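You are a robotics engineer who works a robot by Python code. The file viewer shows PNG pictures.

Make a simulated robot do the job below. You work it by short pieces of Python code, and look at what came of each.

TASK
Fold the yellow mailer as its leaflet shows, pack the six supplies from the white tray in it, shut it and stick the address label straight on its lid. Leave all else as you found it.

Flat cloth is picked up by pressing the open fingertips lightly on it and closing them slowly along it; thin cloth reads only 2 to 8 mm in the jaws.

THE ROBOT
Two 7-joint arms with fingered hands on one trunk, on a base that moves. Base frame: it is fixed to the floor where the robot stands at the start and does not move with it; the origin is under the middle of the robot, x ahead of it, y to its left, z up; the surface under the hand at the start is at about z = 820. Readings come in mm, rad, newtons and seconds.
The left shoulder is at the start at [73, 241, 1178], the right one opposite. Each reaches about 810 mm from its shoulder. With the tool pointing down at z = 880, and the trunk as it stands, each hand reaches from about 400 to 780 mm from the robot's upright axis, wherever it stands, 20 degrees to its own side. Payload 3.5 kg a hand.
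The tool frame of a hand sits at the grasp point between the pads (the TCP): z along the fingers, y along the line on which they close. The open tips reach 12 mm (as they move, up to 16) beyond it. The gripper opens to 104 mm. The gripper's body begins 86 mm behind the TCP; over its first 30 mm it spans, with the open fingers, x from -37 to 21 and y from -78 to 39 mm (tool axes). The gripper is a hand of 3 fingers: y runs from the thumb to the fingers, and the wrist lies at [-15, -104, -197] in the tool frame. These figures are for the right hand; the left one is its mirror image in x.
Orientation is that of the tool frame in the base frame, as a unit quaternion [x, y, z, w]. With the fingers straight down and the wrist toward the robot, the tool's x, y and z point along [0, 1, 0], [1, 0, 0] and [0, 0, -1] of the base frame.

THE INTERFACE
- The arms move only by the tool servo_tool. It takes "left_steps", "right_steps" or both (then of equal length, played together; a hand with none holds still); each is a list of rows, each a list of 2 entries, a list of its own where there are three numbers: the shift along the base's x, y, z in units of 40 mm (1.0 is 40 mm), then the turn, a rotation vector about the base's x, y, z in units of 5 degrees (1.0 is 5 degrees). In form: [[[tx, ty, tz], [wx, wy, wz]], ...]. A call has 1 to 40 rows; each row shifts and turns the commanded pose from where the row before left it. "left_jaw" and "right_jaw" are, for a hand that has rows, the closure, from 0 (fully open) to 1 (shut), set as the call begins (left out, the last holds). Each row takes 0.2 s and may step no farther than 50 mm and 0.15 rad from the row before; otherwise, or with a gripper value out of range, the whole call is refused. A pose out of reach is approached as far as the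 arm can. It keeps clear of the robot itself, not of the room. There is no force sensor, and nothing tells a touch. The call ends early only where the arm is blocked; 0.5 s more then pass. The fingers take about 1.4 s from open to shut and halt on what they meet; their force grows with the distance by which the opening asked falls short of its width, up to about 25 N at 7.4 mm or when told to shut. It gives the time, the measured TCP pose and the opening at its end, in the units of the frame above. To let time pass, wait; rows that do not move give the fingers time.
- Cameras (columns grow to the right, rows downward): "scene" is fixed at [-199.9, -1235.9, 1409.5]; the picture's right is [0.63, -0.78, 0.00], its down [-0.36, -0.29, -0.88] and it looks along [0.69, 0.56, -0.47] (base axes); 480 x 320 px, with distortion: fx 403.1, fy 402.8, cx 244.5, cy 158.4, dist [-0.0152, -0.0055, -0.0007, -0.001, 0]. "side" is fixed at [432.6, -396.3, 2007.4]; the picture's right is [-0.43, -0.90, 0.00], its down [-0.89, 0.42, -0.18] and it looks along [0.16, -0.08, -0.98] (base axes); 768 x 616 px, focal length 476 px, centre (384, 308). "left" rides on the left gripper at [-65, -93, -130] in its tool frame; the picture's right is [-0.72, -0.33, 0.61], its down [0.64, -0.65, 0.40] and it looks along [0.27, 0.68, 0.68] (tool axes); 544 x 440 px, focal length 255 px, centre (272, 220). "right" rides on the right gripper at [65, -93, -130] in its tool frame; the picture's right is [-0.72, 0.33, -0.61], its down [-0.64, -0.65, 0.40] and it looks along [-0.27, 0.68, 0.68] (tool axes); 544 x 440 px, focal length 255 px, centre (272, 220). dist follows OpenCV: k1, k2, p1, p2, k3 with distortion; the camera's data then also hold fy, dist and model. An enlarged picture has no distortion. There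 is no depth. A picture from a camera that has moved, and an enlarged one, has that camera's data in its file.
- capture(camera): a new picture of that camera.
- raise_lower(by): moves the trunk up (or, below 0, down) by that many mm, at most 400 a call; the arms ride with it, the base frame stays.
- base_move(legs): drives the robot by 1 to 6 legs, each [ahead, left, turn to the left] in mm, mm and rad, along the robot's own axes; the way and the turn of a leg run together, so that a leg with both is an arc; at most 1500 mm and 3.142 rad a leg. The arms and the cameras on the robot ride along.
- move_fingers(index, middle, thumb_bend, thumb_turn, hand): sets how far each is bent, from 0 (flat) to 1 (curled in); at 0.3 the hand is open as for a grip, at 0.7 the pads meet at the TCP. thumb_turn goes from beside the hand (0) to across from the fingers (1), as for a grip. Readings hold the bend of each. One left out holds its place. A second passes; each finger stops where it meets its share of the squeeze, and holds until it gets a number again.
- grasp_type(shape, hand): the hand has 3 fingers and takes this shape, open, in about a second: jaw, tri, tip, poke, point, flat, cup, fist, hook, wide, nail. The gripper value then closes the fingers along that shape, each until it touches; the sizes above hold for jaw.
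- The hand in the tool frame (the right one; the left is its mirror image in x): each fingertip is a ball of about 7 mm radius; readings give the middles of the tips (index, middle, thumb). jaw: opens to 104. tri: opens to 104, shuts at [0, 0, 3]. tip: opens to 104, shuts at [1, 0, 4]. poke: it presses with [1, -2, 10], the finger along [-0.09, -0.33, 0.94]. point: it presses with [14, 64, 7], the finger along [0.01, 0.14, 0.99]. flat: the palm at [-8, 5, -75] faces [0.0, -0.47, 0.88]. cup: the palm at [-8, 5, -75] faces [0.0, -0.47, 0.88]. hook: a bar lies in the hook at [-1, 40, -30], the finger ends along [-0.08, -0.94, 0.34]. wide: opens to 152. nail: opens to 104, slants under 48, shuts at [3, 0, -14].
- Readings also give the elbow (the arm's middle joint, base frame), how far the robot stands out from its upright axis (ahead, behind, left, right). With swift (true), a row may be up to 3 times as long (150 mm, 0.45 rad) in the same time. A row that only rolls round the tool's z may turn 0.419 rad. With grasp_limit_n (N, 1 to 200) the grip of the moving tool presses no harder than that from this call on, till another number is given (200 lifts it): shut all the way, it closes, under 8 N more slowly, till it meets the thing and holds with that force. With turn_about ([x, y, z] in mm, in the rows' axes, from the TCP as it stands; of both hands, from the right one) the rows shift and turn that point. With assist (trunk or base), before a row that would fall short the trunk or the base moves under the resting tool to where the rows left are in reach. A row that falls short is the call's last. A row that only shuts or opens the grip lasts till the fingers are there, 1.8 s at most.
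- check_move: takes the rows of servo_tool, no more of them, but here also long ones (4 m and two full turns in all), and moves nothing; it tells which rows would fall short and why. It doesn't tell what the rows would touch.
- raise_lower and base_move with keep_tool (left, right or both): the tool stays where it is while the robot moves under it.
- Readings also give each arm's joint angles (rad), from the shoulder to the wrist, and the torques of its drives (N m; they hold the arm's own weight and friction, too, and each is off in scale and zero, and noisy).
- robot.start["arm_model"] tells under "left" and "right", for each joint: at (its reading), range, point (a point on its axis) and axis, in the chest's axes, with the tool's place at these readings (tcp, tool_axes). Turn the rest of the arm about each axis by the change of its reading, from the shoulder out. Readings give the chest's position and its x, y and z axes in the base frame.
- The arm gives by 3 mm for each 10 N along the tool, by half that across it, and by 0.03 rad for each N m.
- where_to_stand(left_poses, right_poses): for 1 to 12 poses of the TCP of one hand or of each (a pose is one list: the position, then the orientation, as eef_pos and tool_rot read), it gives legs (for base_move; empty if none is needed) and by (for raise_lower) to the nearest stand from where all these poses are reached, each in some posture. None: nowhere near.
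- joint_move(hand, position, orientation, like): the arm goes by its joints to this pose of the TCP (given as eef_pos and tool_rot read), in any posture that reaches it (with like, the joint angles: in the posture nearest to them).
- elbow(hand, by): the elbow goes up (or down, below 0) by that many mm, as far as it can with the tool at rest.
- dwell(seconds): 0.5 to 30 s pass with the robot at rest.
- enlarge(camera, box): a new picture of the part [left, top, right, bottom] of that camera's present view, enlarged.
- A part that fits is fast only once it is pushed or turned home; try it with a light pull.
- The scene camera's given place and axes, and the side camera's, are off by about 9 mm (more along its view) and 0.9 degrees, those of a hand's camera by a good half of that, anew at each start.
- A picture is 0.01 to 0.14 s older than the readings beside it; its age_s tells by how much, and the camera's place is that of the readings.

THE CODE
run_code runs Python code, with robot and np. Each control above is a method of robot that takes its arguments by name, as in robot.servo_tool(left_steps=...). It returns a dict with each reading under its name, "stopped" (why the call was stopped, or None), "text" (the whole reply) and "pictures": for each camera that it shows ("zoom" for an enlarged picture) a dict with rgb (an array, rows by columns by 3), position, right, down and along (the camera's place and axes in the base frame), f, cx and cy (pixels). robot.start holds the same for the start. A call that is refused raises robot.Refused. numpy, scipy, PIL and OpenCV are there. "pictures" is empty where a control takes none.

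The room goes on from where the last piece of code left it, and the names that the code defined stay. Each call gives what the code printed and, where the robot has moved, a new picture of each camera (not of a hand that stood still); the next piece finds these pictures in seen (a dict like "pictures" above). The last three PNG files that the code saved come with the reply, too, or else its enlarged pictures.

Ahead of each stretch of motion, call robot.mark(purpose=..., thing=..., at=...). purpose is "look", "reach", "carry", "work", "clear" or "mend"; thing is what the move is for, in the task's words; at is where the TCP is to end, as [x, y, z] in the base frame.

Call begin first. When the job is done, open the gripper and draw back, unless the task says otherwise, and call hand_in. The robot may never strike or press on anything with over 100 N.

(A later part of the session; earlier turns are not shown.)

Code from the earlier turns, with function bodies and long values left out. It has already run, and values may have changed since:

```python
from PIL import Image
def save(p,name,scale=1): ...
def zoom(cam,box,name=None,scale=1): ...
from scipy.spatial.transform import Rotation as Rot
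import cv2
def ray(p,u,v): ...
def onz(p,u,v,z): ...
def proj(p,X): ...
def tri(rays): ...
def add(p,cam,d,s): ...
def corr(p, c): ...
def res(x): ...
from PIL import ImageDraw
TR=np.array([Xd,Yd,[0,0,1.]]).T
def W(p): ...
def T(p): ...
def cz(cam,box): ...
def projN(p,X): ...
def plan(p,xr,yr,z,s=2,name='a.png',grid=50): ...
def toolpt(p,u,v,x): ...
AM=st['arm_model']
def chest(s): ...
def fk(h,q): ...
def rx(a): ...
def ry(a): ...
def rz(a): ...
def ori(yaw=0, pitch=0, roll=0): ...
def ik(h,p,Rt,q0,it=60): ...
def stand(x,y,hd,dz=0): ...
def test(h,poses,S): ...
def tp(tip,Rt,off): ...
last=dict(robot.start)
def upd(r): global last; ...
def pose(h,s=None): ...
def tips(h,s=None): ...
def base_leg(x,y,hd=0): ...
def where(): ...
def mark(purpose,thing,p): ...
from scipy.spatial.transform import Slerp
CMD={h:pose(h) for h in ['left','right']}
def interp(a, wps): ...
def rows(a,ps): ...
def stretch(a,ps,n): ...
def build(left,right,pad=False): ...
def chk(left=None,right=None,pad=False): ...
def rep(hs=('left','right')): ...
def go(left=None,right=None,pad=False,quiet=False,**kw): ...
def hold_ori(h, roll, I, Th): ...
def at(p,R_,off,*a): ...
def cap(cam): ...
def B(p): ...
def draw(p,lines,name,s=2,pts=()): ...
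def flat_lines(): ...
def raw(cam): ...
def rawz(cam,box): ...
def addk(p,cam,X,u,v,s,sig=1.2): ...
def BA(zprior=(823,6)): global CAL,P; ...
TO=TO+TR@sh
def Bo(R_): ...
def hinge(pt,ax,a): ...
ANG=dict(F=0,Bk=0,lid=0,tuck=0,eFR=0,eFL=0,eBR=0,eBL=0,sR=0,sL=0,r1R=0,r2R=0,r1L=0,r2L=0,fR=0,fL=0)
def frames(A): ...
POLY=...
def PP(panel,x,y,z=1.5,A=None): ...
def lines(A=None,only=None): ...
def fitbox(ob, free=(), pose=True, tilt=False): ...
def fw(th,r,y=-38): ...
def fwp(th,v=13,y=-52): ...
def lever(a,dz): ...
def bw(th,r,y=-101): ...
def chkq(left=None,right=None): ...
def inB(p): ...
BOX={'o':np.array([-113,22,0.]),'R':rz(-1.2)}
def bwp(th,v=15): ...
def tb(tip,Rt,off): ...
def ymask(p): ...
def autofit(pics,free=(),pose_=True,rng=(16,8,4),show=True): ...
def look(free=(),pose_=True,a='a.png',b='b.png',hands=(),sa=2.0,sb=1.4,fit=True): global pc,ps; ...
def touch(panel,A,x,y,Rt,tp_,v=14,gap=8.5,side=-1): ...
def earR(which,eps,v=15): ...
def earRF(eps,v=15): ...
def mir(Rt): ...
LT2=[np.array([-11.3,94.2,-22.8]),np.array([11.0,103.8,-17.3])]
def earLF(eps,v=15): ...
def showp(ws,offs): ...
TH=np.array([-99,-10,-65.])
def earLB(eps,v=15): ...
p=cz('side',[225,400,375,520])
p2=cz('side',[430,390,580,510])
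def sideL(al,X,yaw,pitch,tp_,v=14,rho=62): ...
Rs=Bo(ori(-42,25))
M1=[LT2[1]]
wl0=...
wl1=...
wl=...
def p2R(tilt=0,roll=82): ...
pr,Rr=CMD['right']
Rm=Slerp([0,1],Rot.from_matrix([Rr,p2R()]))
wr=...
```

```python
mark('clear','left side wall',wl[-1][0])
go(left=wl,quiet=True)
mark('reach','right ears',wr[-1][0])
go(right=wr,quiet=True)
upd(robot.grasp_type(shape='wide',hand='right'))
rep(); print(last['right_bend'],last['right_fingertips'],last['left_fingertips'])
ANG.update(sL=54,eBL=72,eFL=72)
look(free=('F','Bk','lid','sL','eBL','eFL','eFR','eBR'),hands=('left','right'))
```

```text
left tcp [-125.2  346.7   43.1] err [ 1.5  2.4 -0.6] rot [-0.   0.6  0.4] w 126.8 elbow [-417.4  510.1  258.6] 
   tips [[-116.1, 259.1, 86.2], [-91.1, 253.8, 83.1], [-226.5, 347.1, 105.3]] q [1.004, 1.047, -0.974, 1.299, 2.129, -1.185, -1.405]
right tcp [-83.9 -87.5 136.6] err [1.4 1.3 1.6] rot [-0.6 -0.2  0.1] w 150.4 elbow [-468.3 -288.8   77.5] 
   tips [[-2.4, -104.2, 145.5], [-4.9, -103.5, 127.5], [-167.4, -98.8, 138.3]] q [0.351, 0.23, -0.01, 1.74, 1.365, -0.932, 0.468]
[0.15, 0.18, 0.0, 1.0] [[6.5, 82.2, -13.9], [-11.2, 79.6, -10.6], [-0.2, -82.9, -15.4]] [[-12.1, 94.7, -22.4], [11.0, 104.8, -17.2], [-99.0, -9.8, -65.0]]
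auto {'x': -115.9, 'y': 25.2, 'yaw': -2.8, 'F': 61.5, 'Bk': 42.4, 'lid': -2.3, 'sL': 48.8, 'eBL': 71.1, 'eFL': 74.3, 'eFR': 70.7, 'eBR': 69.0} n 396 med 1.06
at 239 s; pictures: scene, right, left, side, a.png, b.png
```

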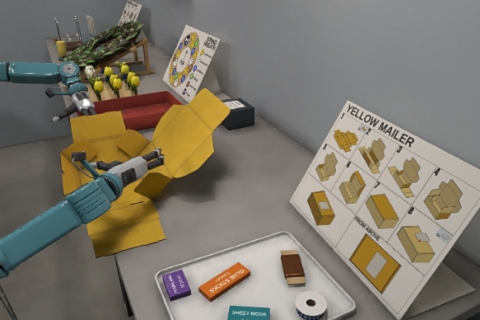

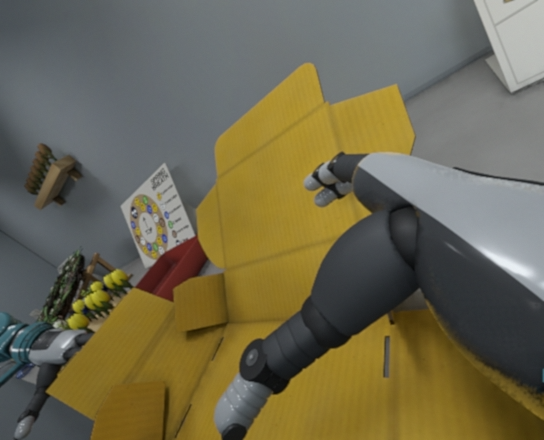

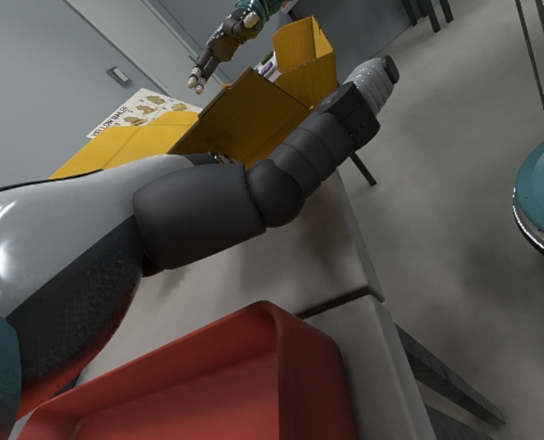

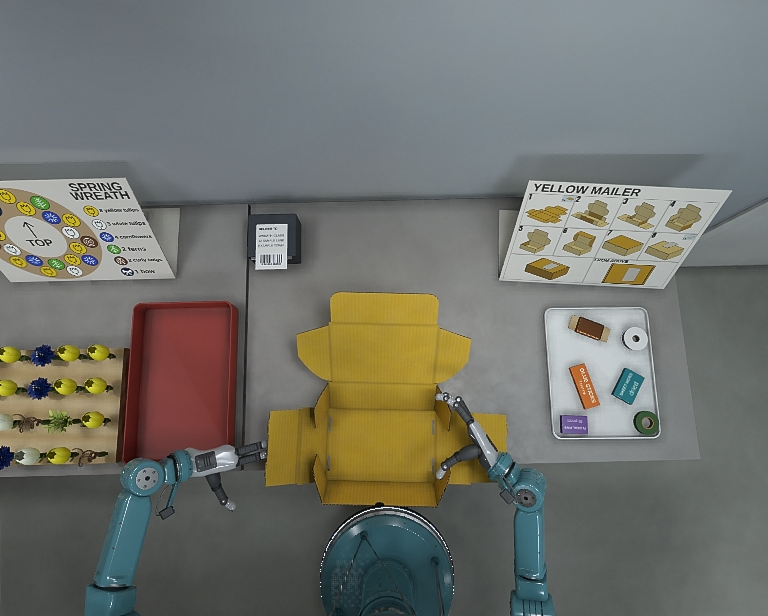

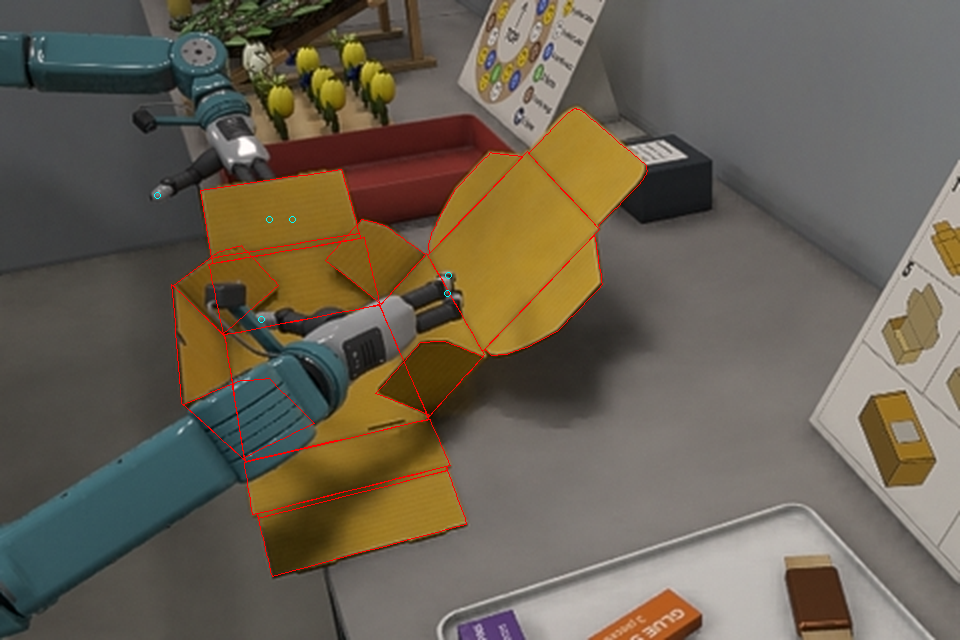

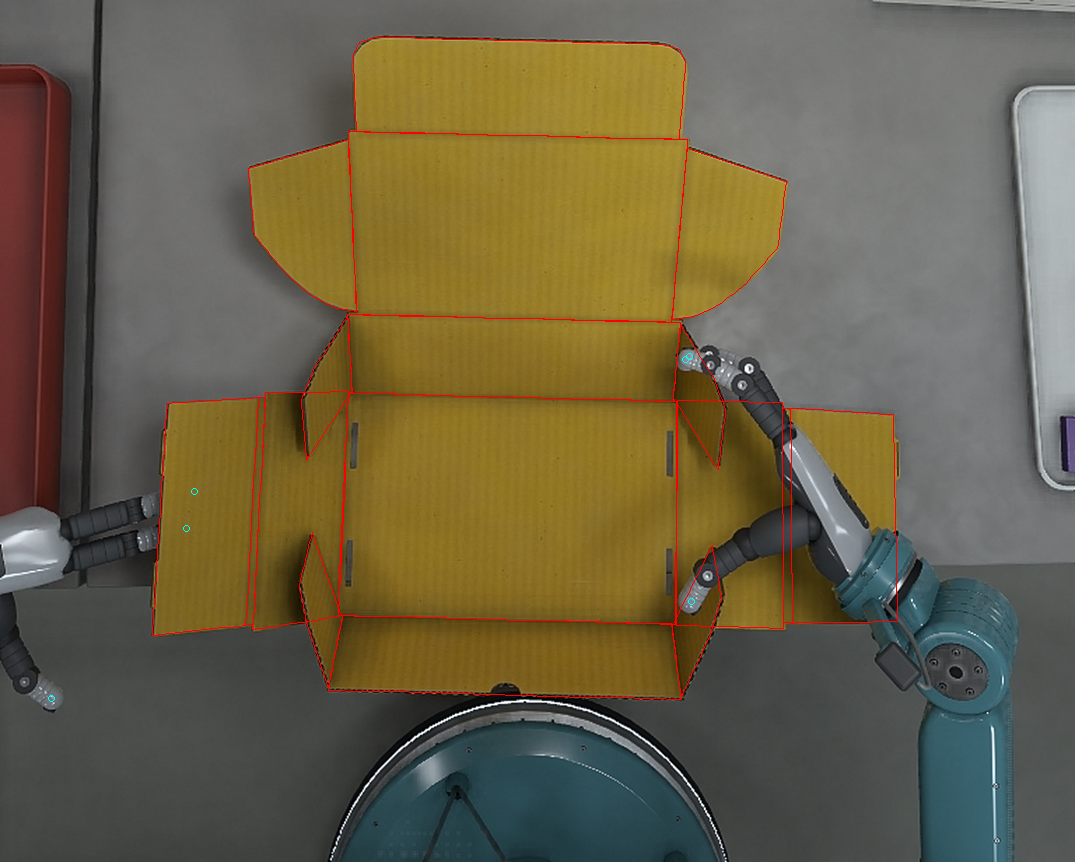

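```python
def toolplan(h,pic,xoff=0,yr=(-110,110),zr=(-150,30),s=4,name='a.png'):
    p,R_=pose(h)
    ys=np.arange(yr[1],yr[0],-1/s); zs=np.arange(zr[1],zr[0],-1/s)
    Yg,Zg=np.meshgrid(ys,zs,indexing='ij'); G=np.stack([np.full(Yg.shape,xoff),Yg,Zg],-1)@R_.T+p
    uv=projN(pic,G@TR.T+TO).astype(np.float32)
    im=Image.fromarray(cv2.remap(np.asarray(pic['rgb']).astype(np.uint8),uv[...,0],uv[...,1],cv2.INTER_CUBIC)); d=ImageDraw.Draw(im,'RGBA')
    for y in range(-200,200,20):
        if yr[0]<y<yr[1]: d.line([(0,(yr[1]-y)*s),(im.width,(yr[1]-y)*s)],fill=(0,255,255,70)); d.text((2,(yr[1]-y)*s),str(y),fill=(255,255,255))
    for z in range(-200,100,20):
        if zr[0]<z<zr[1]: d.line([((zr[1]-z)*s,0),((zr[1]-z)*s,im.height)],fill=(0,255,255,70)); d.text(((zr[1]-z)*s+2,2),str(z),fill=(255,255,255))
    for t in last[h+'_fingertips']:
        u,v=(zr[1]-t[2])*s,(yr[1]-t[1])*s; d.ellipse([u-3,v-3,u+3,v+3],outline=(255,0,0))
    im.save(name)
p=cz('side',[400,375,540,505]); toolplan('right',p,4)
p2=cz('scene',[70,120,190,200]); draw(p2,[],'b.png',2,tips('right'))
```

```text
at 239 s; pictures: a.png, b.png
```

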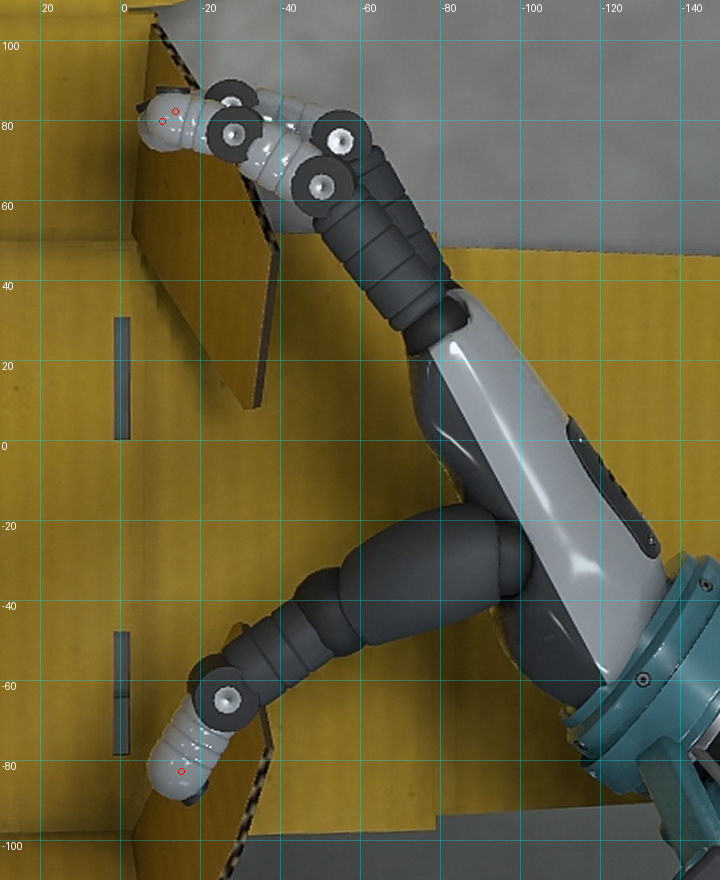

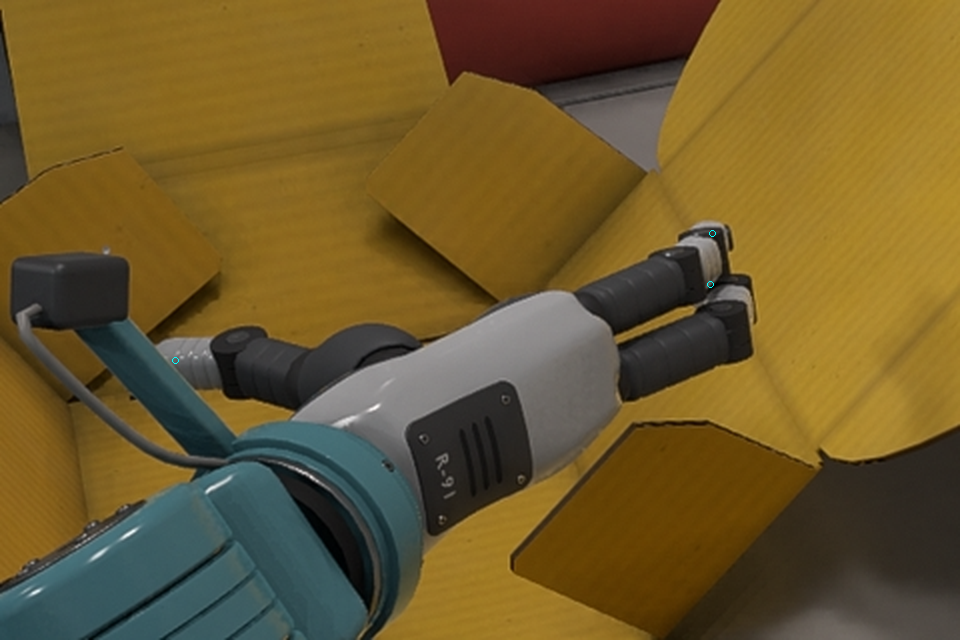

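```python
def etop(which,th,d,eps=69,gap=8):
    r=80-.0625*d+gap
    return PP('eBR',84+r,-127-d,A=dict(ANG,Bk=th,eBR=eps)) if which=='B' else PP('eFR',-84-r,-127-d,A=dict(ANG,F=th,eFR=eps))
CM=np.array([-11,80,-34.])
Ra=p2R(-5); off=-np.array([1.4,1.3,1.6])
wr0=[at(etop('B',42,38,gap=16)+off,Ra,CM,18)]
wr1=[at(etop('B',th,np.interp(th,[42,90],[38,45]))+off,Ra,CM,9) for th in (42,52,62,72,82,90)]
wr1.append((wr1[-1][0]+[-1,0,-2],Ra,5))
TW=[np.array(x,float) for x in ([0,-83,-15],[0,-64,-27],[0,-42,-53])]
showp(wr0+wr1,[CM]+TW)
print([inB(PP('eFR',-84-r,-127-d)).round(0) for r,d in ((80,0),(76.5,56),(65,79))])
wl=[sideL(49,-2,-74,13,LT2,5,rho=130),sideL(61,-2,-74,13,LT2,5,rho=130)]
if chk(right=wr0+wr1) and chk(left=wl):
    mark('reach','right ears',wr0[-1][0]); go(right=wr0,quiet=True)
    mark('work','back wall',wr1[-1][0]); go(left=wl,right=wr1)
    ANG.update(Bk=89,sL=61,eBL=86,lid=0)
    look(free=('F','Bk','lid','sL','eBL','eFL','eFR','eBR'),hands=('left','right'))
```

```text
[[129.0, -142.0, 89.0], [-33.0, -122.0, 111.0], [-14.0, -134.0, 111.0], [8.0, -159.0, 113.0]]
[[123.0, -142.0, 84.0], [-39.0, -122.0, 106.0], [-20.0, -134.0, 106.0], [2.0, -159.0, 108.0]]
[[106.0, -143.0, 90.0], [-55.0, -122.0, 112.0], [-36.0, -134.0, 112.0], [-14.0, -160.0, 114.0]]
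[[89.0, -143.0, 93.0], [-73.0, -123.0, 116.0], [-54.0, -135.0, 116.0], [-31.0, -160.0, 117.0]]
[[71.0, -144.0, 93.0], [-90.0, -123.0, 116.0], [-71.0, -135.0, 116.0], [-49.0, -161.0, 117.0]]
[[54.0, -144.0, 90.0], [-108.0, -124.0, 112.0], [-89.0, -136.0, 112.0], [-66.0, -161.0, 114.0]]
[[41.0, -144.0, 85.0], [-121.0, -124.0, 108.0], [-102.0, -136.0, 108.0], [-80.0, -162.0, 109.0]]
[[40.0, -145.0, 83.0], [-122.0, -124.0, 106.0], [-103.0, -136.0, 106.0], [-81.0, -162.0, 107.0]]
[array([-122., -127.,   72.]), array([ -74., -146.,   94.]), array([ -50., -153.,   94.])]
14 rows: every row is in reach
9 rows: every row is in reach
left tcp [-127.3  319.2   69.6] err [1.4 2.8 0.8] rot [-0.1  0.6  0.5] w 126.8 elbow [-417.8  513.1  263.4] 
   tips [[-118.0, 231.7, 112.8], [-94.1, 225.7, 111.1], [-228.5, 319.5, 131.8]] q [1.03, 1.065, -0.972, 1.435, 2.089, -1.145, -1.267]
right tcp [-160.2  -80.9   98.1] err [0.5 1.2 1.9] rot [-0.5 -1.1  0.1] w 151.3 elbow [-544.5 -289.5   64.7] 
   tips [[-78.4, -97.6, 101.0], [-78.5, -98.7, 85.1], [-244.8, -91.3, 106.0]] q [0.08, 0.241, 0.002, 1.948, 1.349, -0.899, 0.499]
auto {'x': -120.6, 'y': 25.8, 'yaw': -4.3, 'F': 61.9, 'Bk': 81.6, 'lid': 6.7, 'sL': 60.8, 'eBL': -1029.1, 'eFL': 61.6, 'eFR': 70.8, 'eBR': -490.8} n 382 med 0.8
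at 243 s; pictures: scene, right, left, side, a.png, b.png
```

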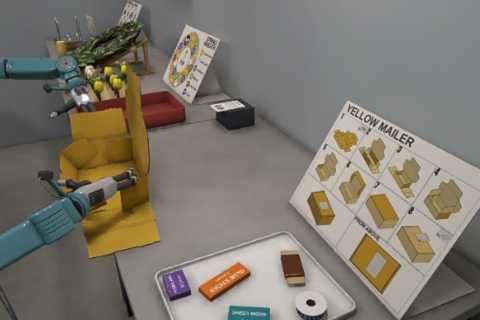

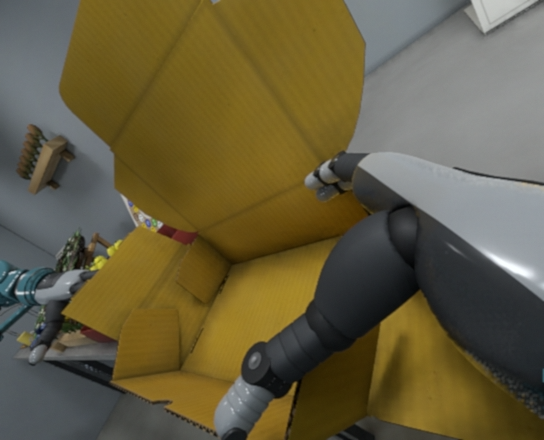

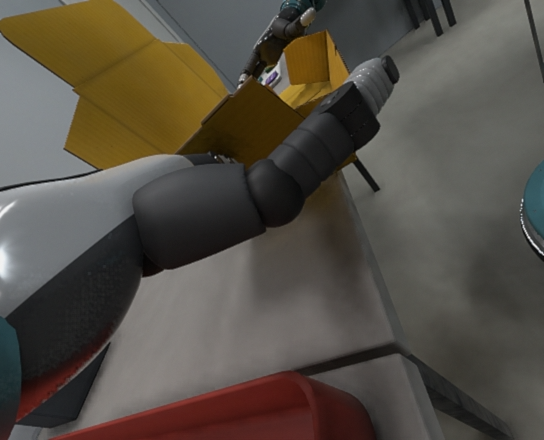

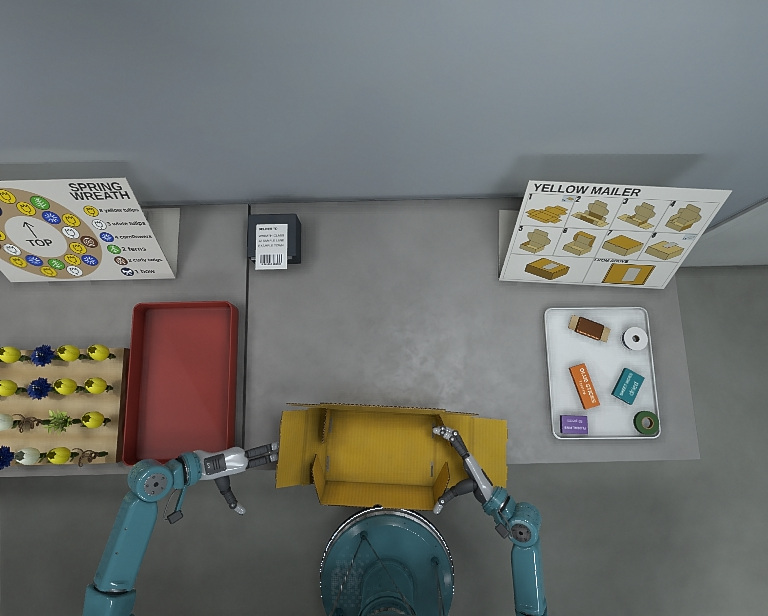

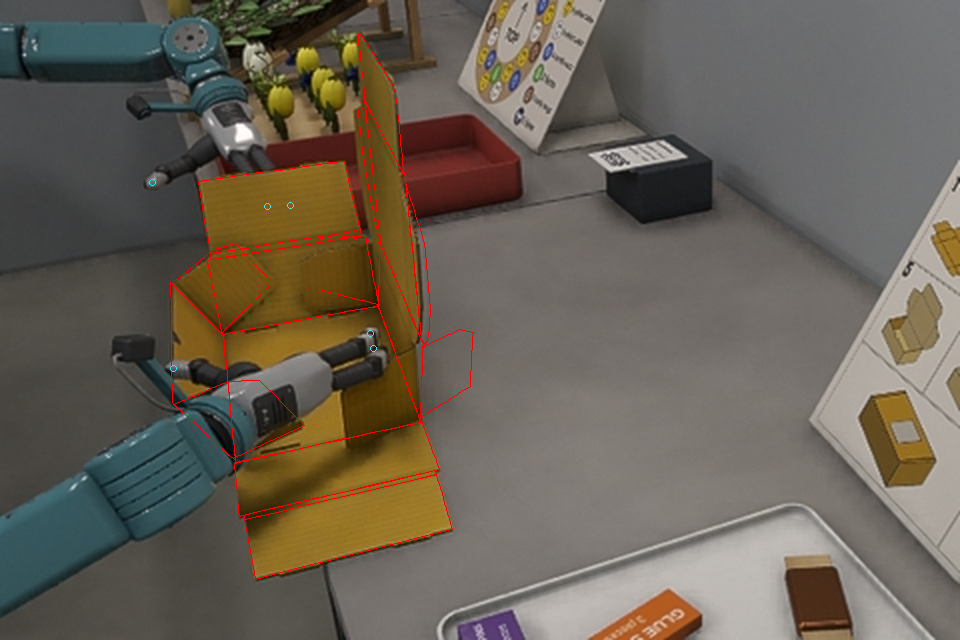

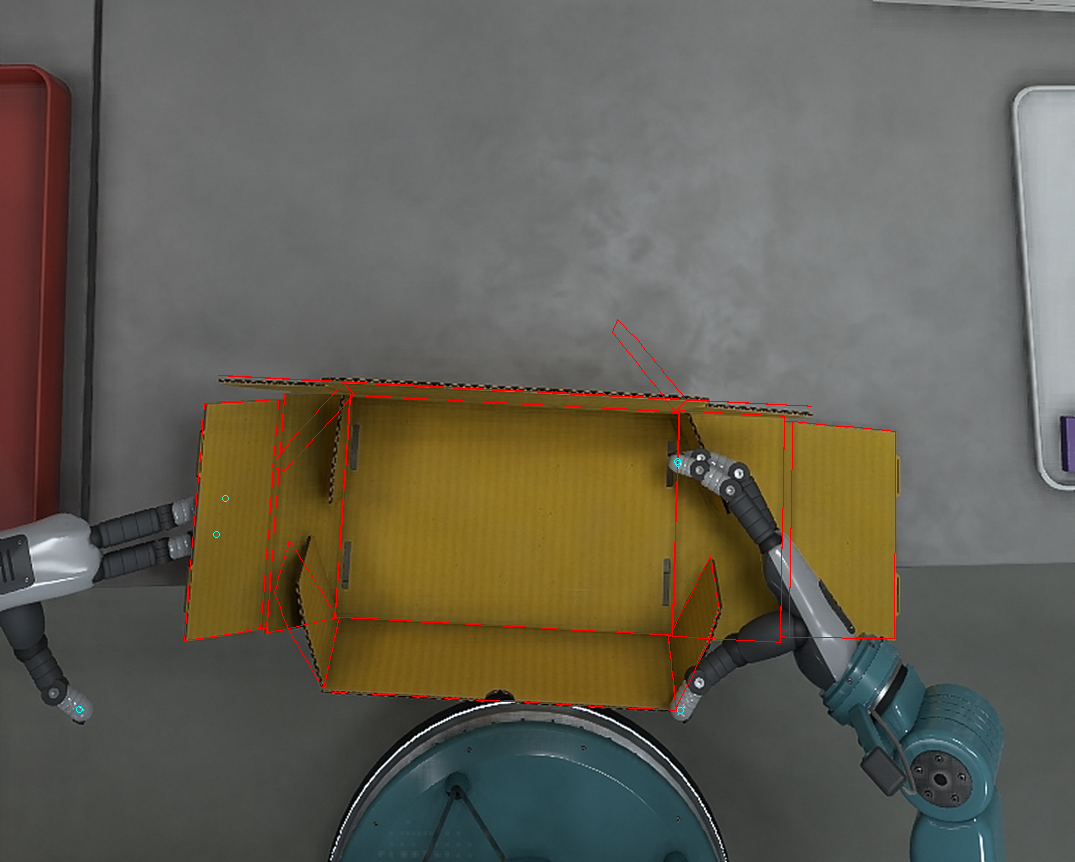

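```python
ANG.update(Bk=87,lid=0,eBL=86,eBR=66,eFL=74,eFR=70)
look(free=('F','Bk','sL'),hands=('left','right'),b=None,a=None)
p=cz('side',[400,395,540,525]); draw(p,lines(),'a.png',1.3,tips('right'))
p2=cz('scene',[60,140,170,240]); draw(p2,lines(),'b.png',2,tips('right'))
print([inB(t).round(1) for t in tips('right')], [inB(pose('right')[0]+pose('right')[1]@t).round(1) for t in [CM]+TW])
```

```text
auto {'x': -121.1, 'y': 26.0, 'yaw': -4.4, 'F': 62.5, 'Bk': 86.6, 'sL': 60.9} n 359 med 1.13
[array([  52., -120.,  101.]), array([  52. , -121.1,   85.1]), array([-114.4, -126.3,  106. ])] [array([  49.5, -142.6,   86.9]), array([-113.1, -126.6,  105.9]), array([ -93.7, -138. ,  106.4]), array([ -70.8, -163. ,  108.7])]
at 243 s; pictures: a.png, b.png
```

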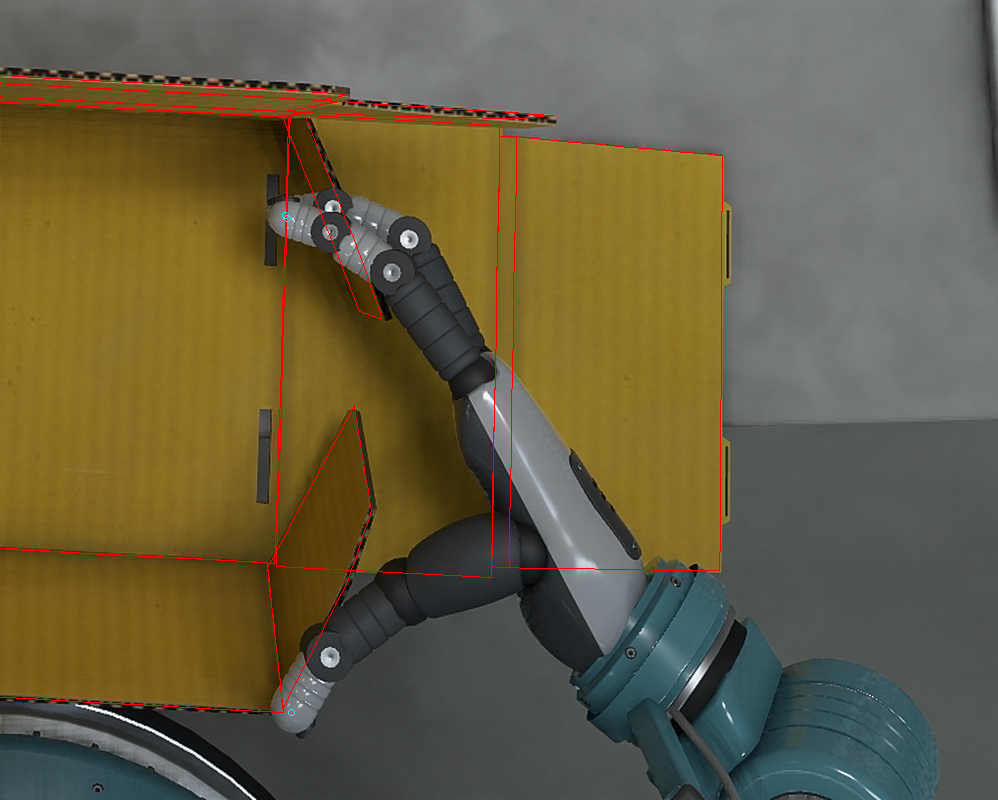

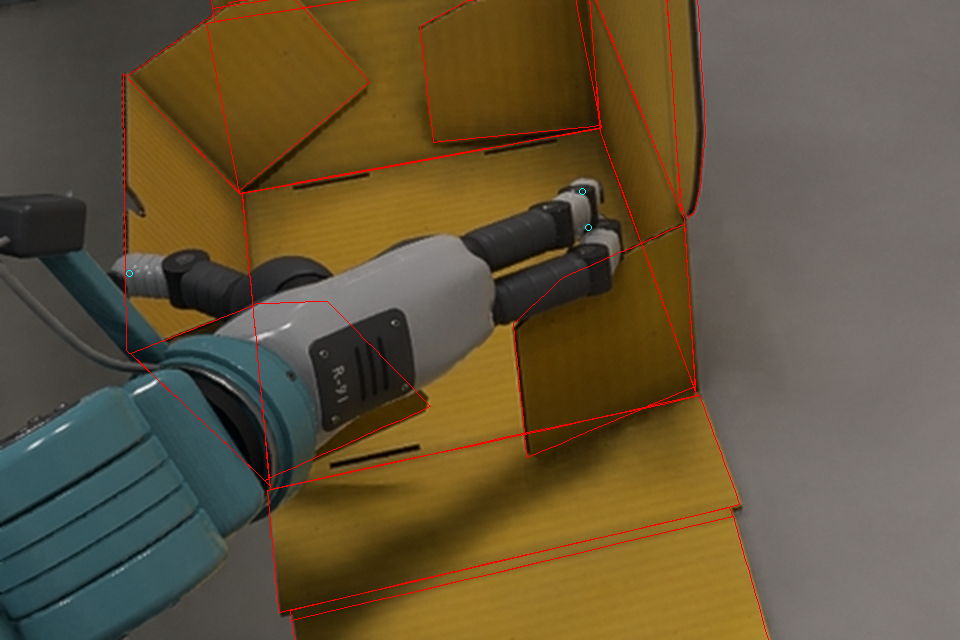

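```python
def about(h,pt,Rd,shift=(0,0,0),v=6,om=2.5,src=None):
    p,R_=src or CMD[h]; c=p+R_@pt
    return (c+np.array(shift,float)-Rd@R_@pt,Rd@R_,v,om)
Yb=BOX['R'][:,1]
def tiltd(a): return Rot.from_rotvec(-Yb*np.radians(a)).as_matrix()   # + : thumb down
w1=about('right',CM,rz(-7))
w2=about('right',CM,tiltd(3.0),src=w1[:2])
CT=np.array([0,-53,-40.])
showp([w1,w2],[CM,CT]+TW)
mark('work','front wall',w2[0])
go(right=[w1,w2],quiet=True)
w3=about('right',CM,tiltd(2.0)@rz(1),shift=Bo(np.array([9,-2,-0.7])),v=5)
go(right=[w3],right_jaw=0.25)
print(last['right_bend'],last['right_fingertips'])
ANG.update(F=74,eFL=80,eFR=80)
look(free=('F','Bk','sL'),hands=('left','right'),b=None,a=None)
p=cz('side',[400,395,540,525]); draw(p,lines(),'a.png',1.3,tips('right')); toolplan('right',p,0,name='c.png')
p2=cz('scene',[60,140,170,240]); draw(p2,lines(),'b.png',2,tips('right'))
print([inB(t).round(1) for t in tips('right')])
```

```text
[[49.0, -144.0, 83.0], [-83.0, -136.0, 106.0], [-110.0, -108.0, 106.0], [-92.0, -122.0, 106.0], [-73.0, -150.0, 107.0]]
[[49.0, -144.0, 83.0], [-84.0, -136.0, 99.0], [-111.0, -108.0, 97.0], [-93.0, -122.0, 98.0], [-74.0, -150.0, 101.0]]
right tcp [-146.8  -76.9   91.1] err [ 1.4 -0.1  2.3] rot [-0.7 -0.6  0. ] w 122.6 elbow [-555.9 -291.8   61.8] 
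   tips [[-83.4, -86.9, 98.4], [-82.5, -87.7, 82.9], [-213.4, -68.6, 92.1]] q [0.051, 0.239, -0.058, 1.937, 1.333, -0.707, 0.426]
[0.28, 0.27, 0.02, 1.0] [[6.4, 64.3, -1.1], [-9.0, 65.1, 0.5], [1.5, -67.0, -2.1]]
auto {'x': -122.0, 'y': 26.0, 'yaw': -4.2, 'F': 74.3, 'Bk': 88.4, 'sL': 60.0} n 399 med 1.31
[array([  46.7, -109.8,   98.4]), array([  47.7, -110.4,   82.9]), array([ -84.2, -100.9,   92.1])]
at 247 s; pictures: scene, right, side, a.png, c.png, b.png
```

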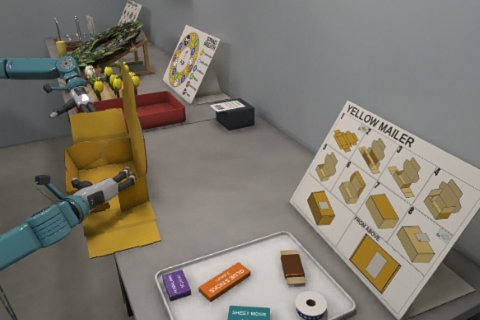

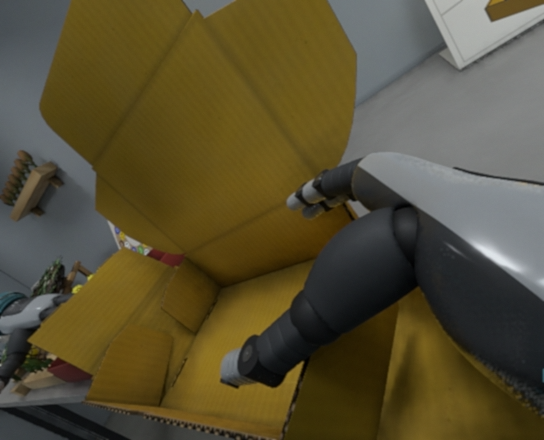

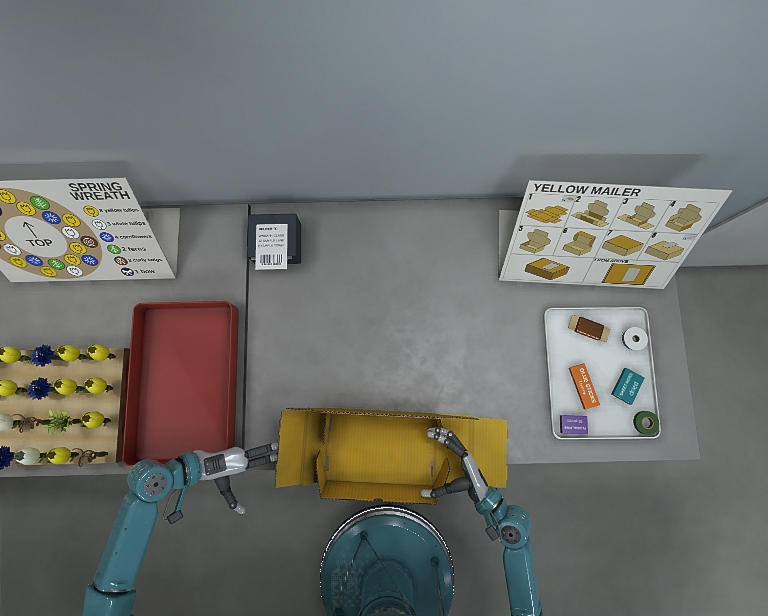

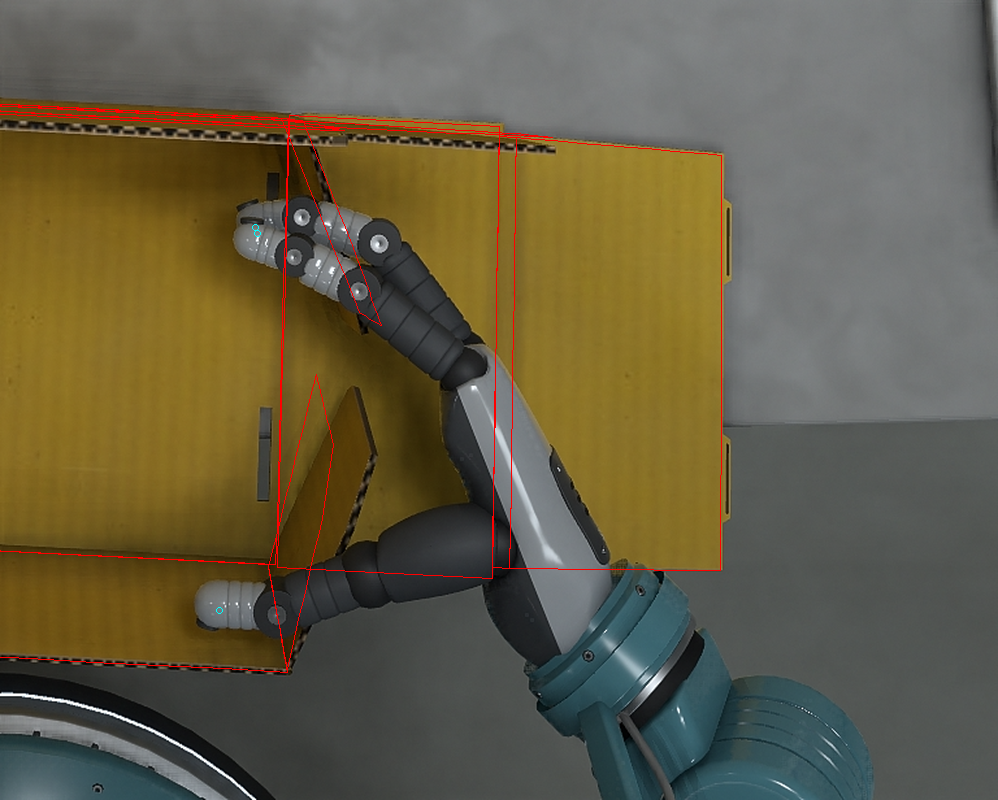

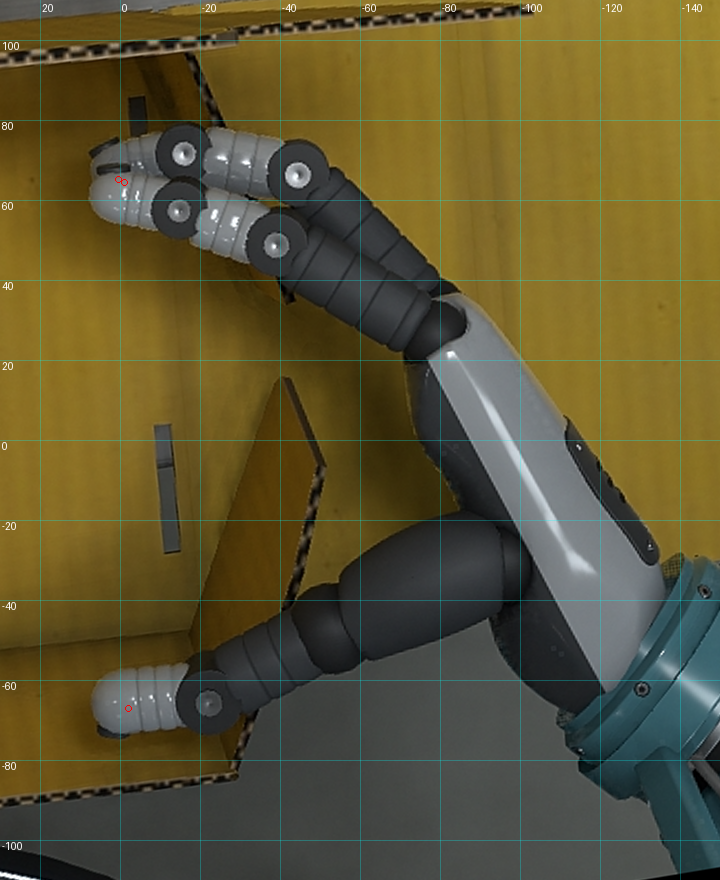

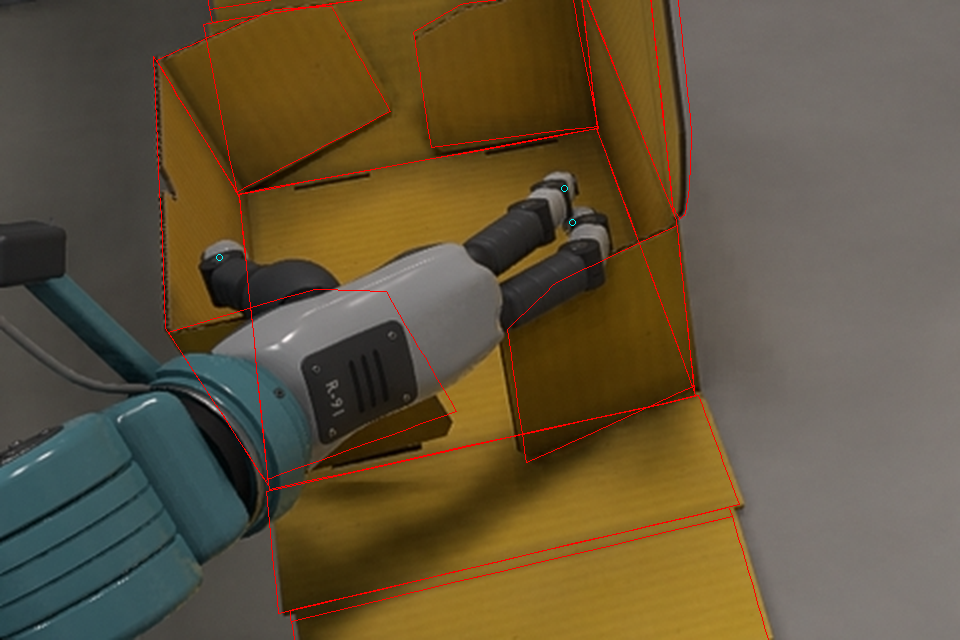

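```python
p0,R0c=CMD['right']
f0=inB(p0+R0c@[-10,70,-27]); t0=inB(p0+R0c@[0,-57,-37]); print(f0,t0)
def p2solve(cf,ct,f,tz,Rin,dyaw=0):
    Rin=rz(dyaw)@Rin
    from scipy.optimize import brentq
    g=lambda a:(f[2]+(tiltd(a)@Rin@(np.array(ct)-cf))[2])-tz
    a=brentq(g,-20,20); R_=tiltd(a)@Rin
    w=(B(f)-R_@np.array(cf,float),R_,4,2); print('tilt',round(a,1),'thumb',inB(w[0]+R_@np.array(ct,float)).round(1)); return w
wa=p2solve([-10,59,-26],[0,-46,-35],f0+[-3,0,0],t0[2]-4,R0c,1.5)
wb=p2solve([-10,50,-25],[0,-36,-33],f0+[-6,0,-0.3],t0[2]-8.5,wa[1],1.5)
go(right=[wa],right_jaw=0.44,quiet=True)
go(right=[wb],right_jaw=0.62)
print(last['right_bend'],last['right_fingertips'])
ANG.update(F=88,Bk=90,eFL=87,eFR=72,eBR=70)
look(free=('F','Bk','sL'),hands=('left','right'),b=None,a=None)
p=cz('side',[400,395,540,525]); draw(p,lines(),'a.png',1.3,tips('right')); toolplan('right',p,0,name='c.png')
p2=cz('scene',[60,140,170,240]); draw(p2,lines(),'b.png',2,tips('right'))
print([inB(t).round(1) for t in tips('right')])
```

```text
[  48.8 -138.1   82.5] [ -78.5 -136.4   93.7]
tilt 2.1 thumb [ -59.8 -139.9   89.7]
tilt 3.1 thumb [ -44.  -142.2   85.2]
right tcp [-135.9  -85.2   88.8] err [ 1.  -1.3  4.5] rot [-0.8 -0.   0.1] w 60.4 elbow [-536.3 -293.3   63.3] 
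   tips [[-101.1, -84.2, 97.8], [-102.2, -86.3, 81.1], [-177.0, -78.3, 85.5]] q [0.113, 0.253, -0.045, 1.822, 1.52, -0.745, 0.197]
[0.48, 0.5, 0.44, 0.99] [[6.3, 35.3, 3.5], [-10.4, 32.8, 3.7], [1.0, -41.7, 2.7]]
auto {'x': -117.9, 'y': 25.1, 'yaw': -5.8, 'F': 78.6, 'Bk': 88.1, 'sL': 59.8} n 616 med 0.69
[array([  27.7, -107. ,   97.8]), array([  26.8, -109.2,   81.1]), array([ -48.5, -108.8,   85.5])]
at 250 s; pictures: scene, right, side, a.png, c.png, b.png
```

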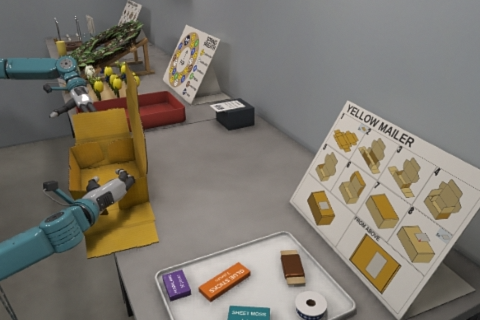

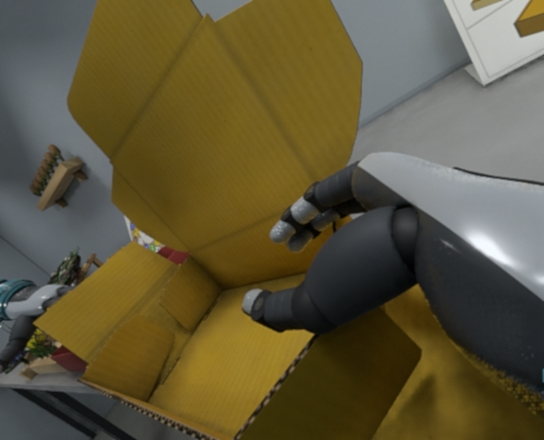

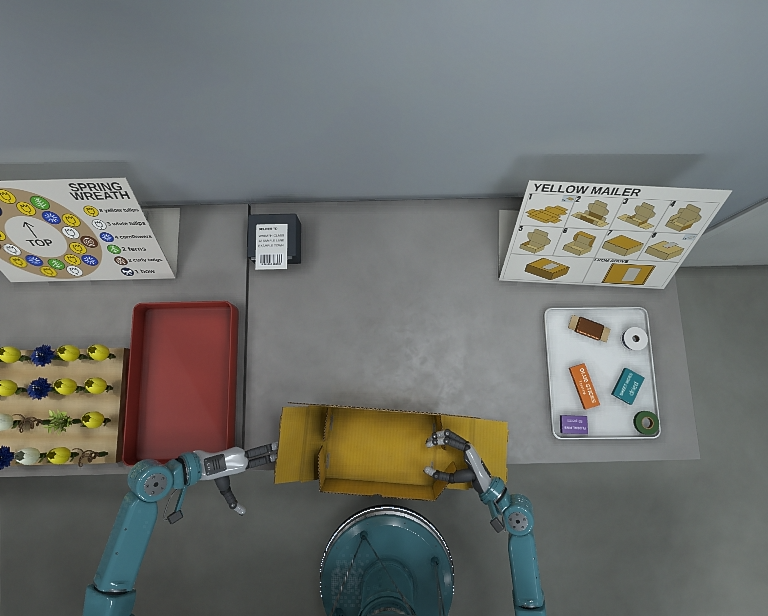

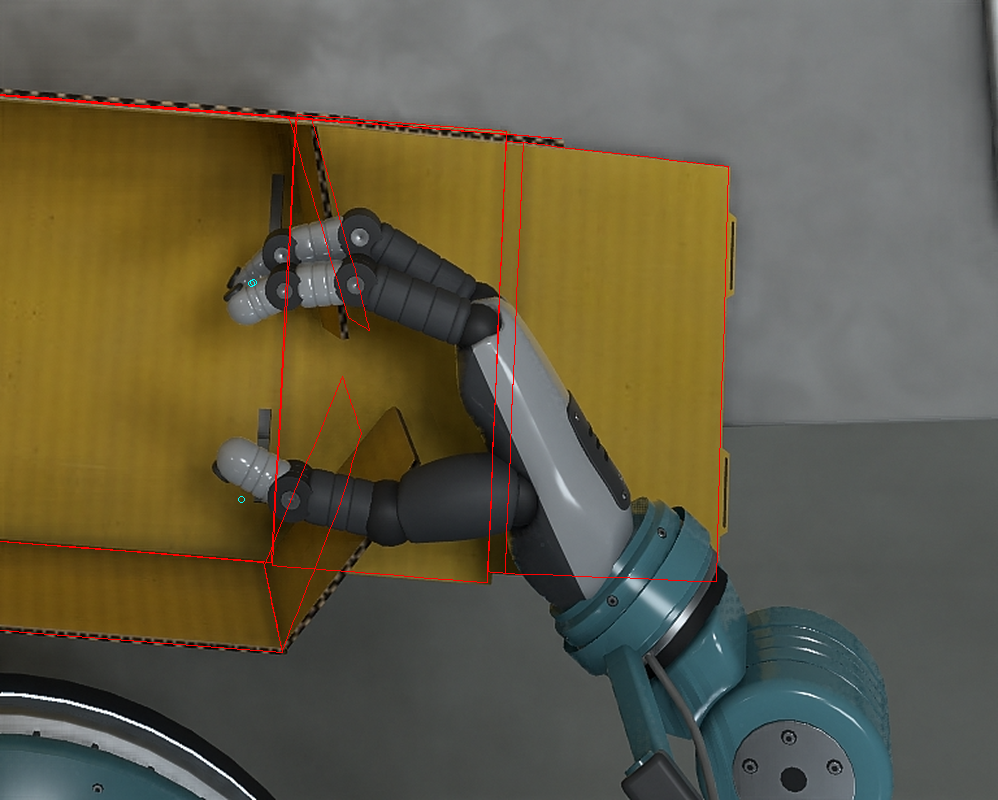

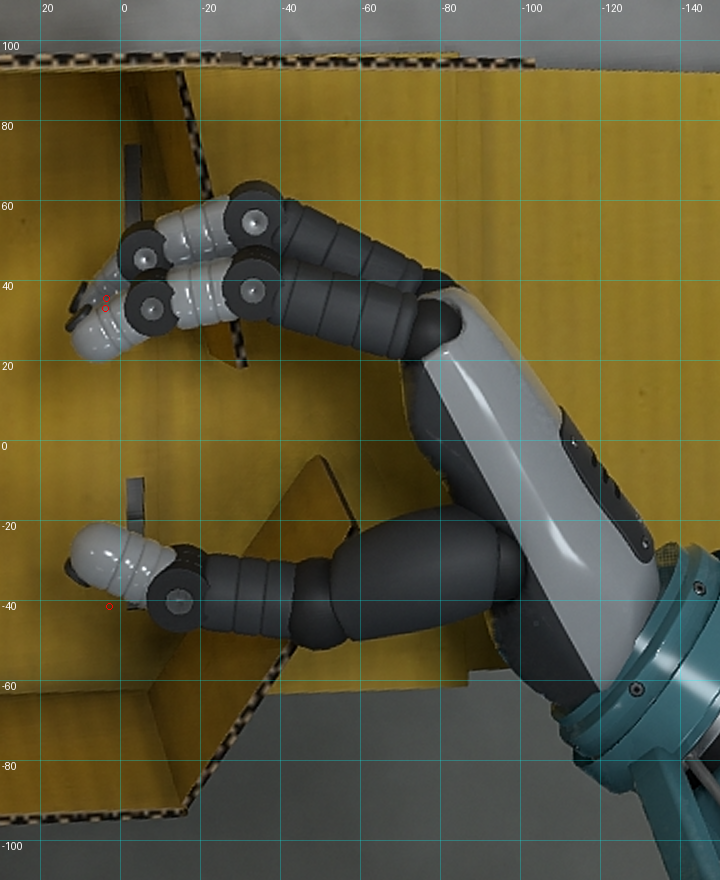

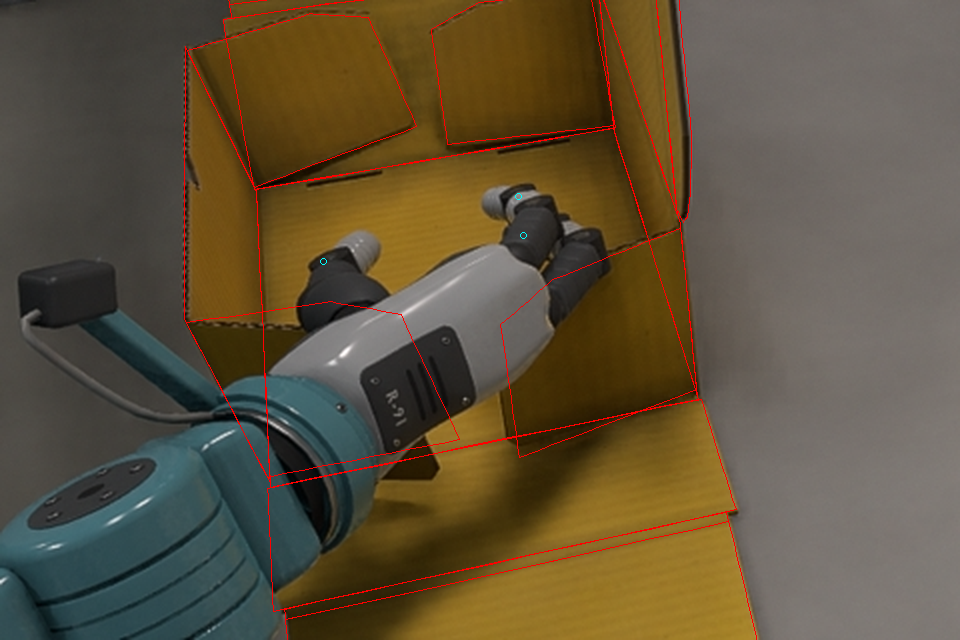

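```python
tq0=last['right_joint torques']
upd(robot.dwell(seconds=0.5)); rep(); print(tq0,last['right_joint torques'],last['right_bend'],last['right_fingertips'])
ANG.update(eFR=52,eBR=80,eFL=84)
look(free=('F','Bk','sL'),hands=('left','right'),b=None,a=None)
p=cz('side',[400,395,540,525]); draw(p,lines(),'a.png',1.3,tips('right'))
p2=cz('scene',[50,130,180,260]); draw(p2,lines(),'b.png',2,tips('right'))
pr_=cap('right'); draw(pr_,lines(),'c.png',2,tips('right'))
```

```text
left tcp [-127.5  319.1   69.8] err [1.2 2.7 1. ] rot [-0.1  0.6  0.3] w 126.8 elbow [-418.3  513.3  264.7] 
   tips [[-118.4, 231.6, 113.0], [-93.4, 228.0, 109.1], [-228.7, 319.6, 132.0]] q [1.03, 1.066, -0.972, 1.435, 2.091, -1.147, -1.269]
right tcp [-135.7  -84.9   88.7] err [ 1.2 -1.1  4.4] rot [-0.6 -0.3 -0.1] w 51.1 elbow [-537.  -294.8   63.4] 
   tips [[-103.3, -83.1, 97.4], [-100.5, -87.7, 82.4], [-168.3, -78.2, 86.5]] q [0.112, 0.248, -0.044, 1.819, 1.527, -0.744, 0.185]
[1.79, 2.24, -0.37, 0.97, -0.68, -0.5, -0.24] [2.04, 3.3, -0.51, 1.23, -0.62, -0.52, -0.12] [0.49, 0.5, 0.52, 0.99] [[6.2, 32.7, 4.3], [-9.5, 34.5, 2.2], [1.5, -33.2, 3.2]]
auto {'x': -113.7, 'y': 24.7, 'yaw': -5.9, 'F': 75.5, 'Bk': 88.2, 'sL': 59.8} n 601 med 0.83
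at 250 s; pictures: scene, right, side, a.png, b.png, c.png
```

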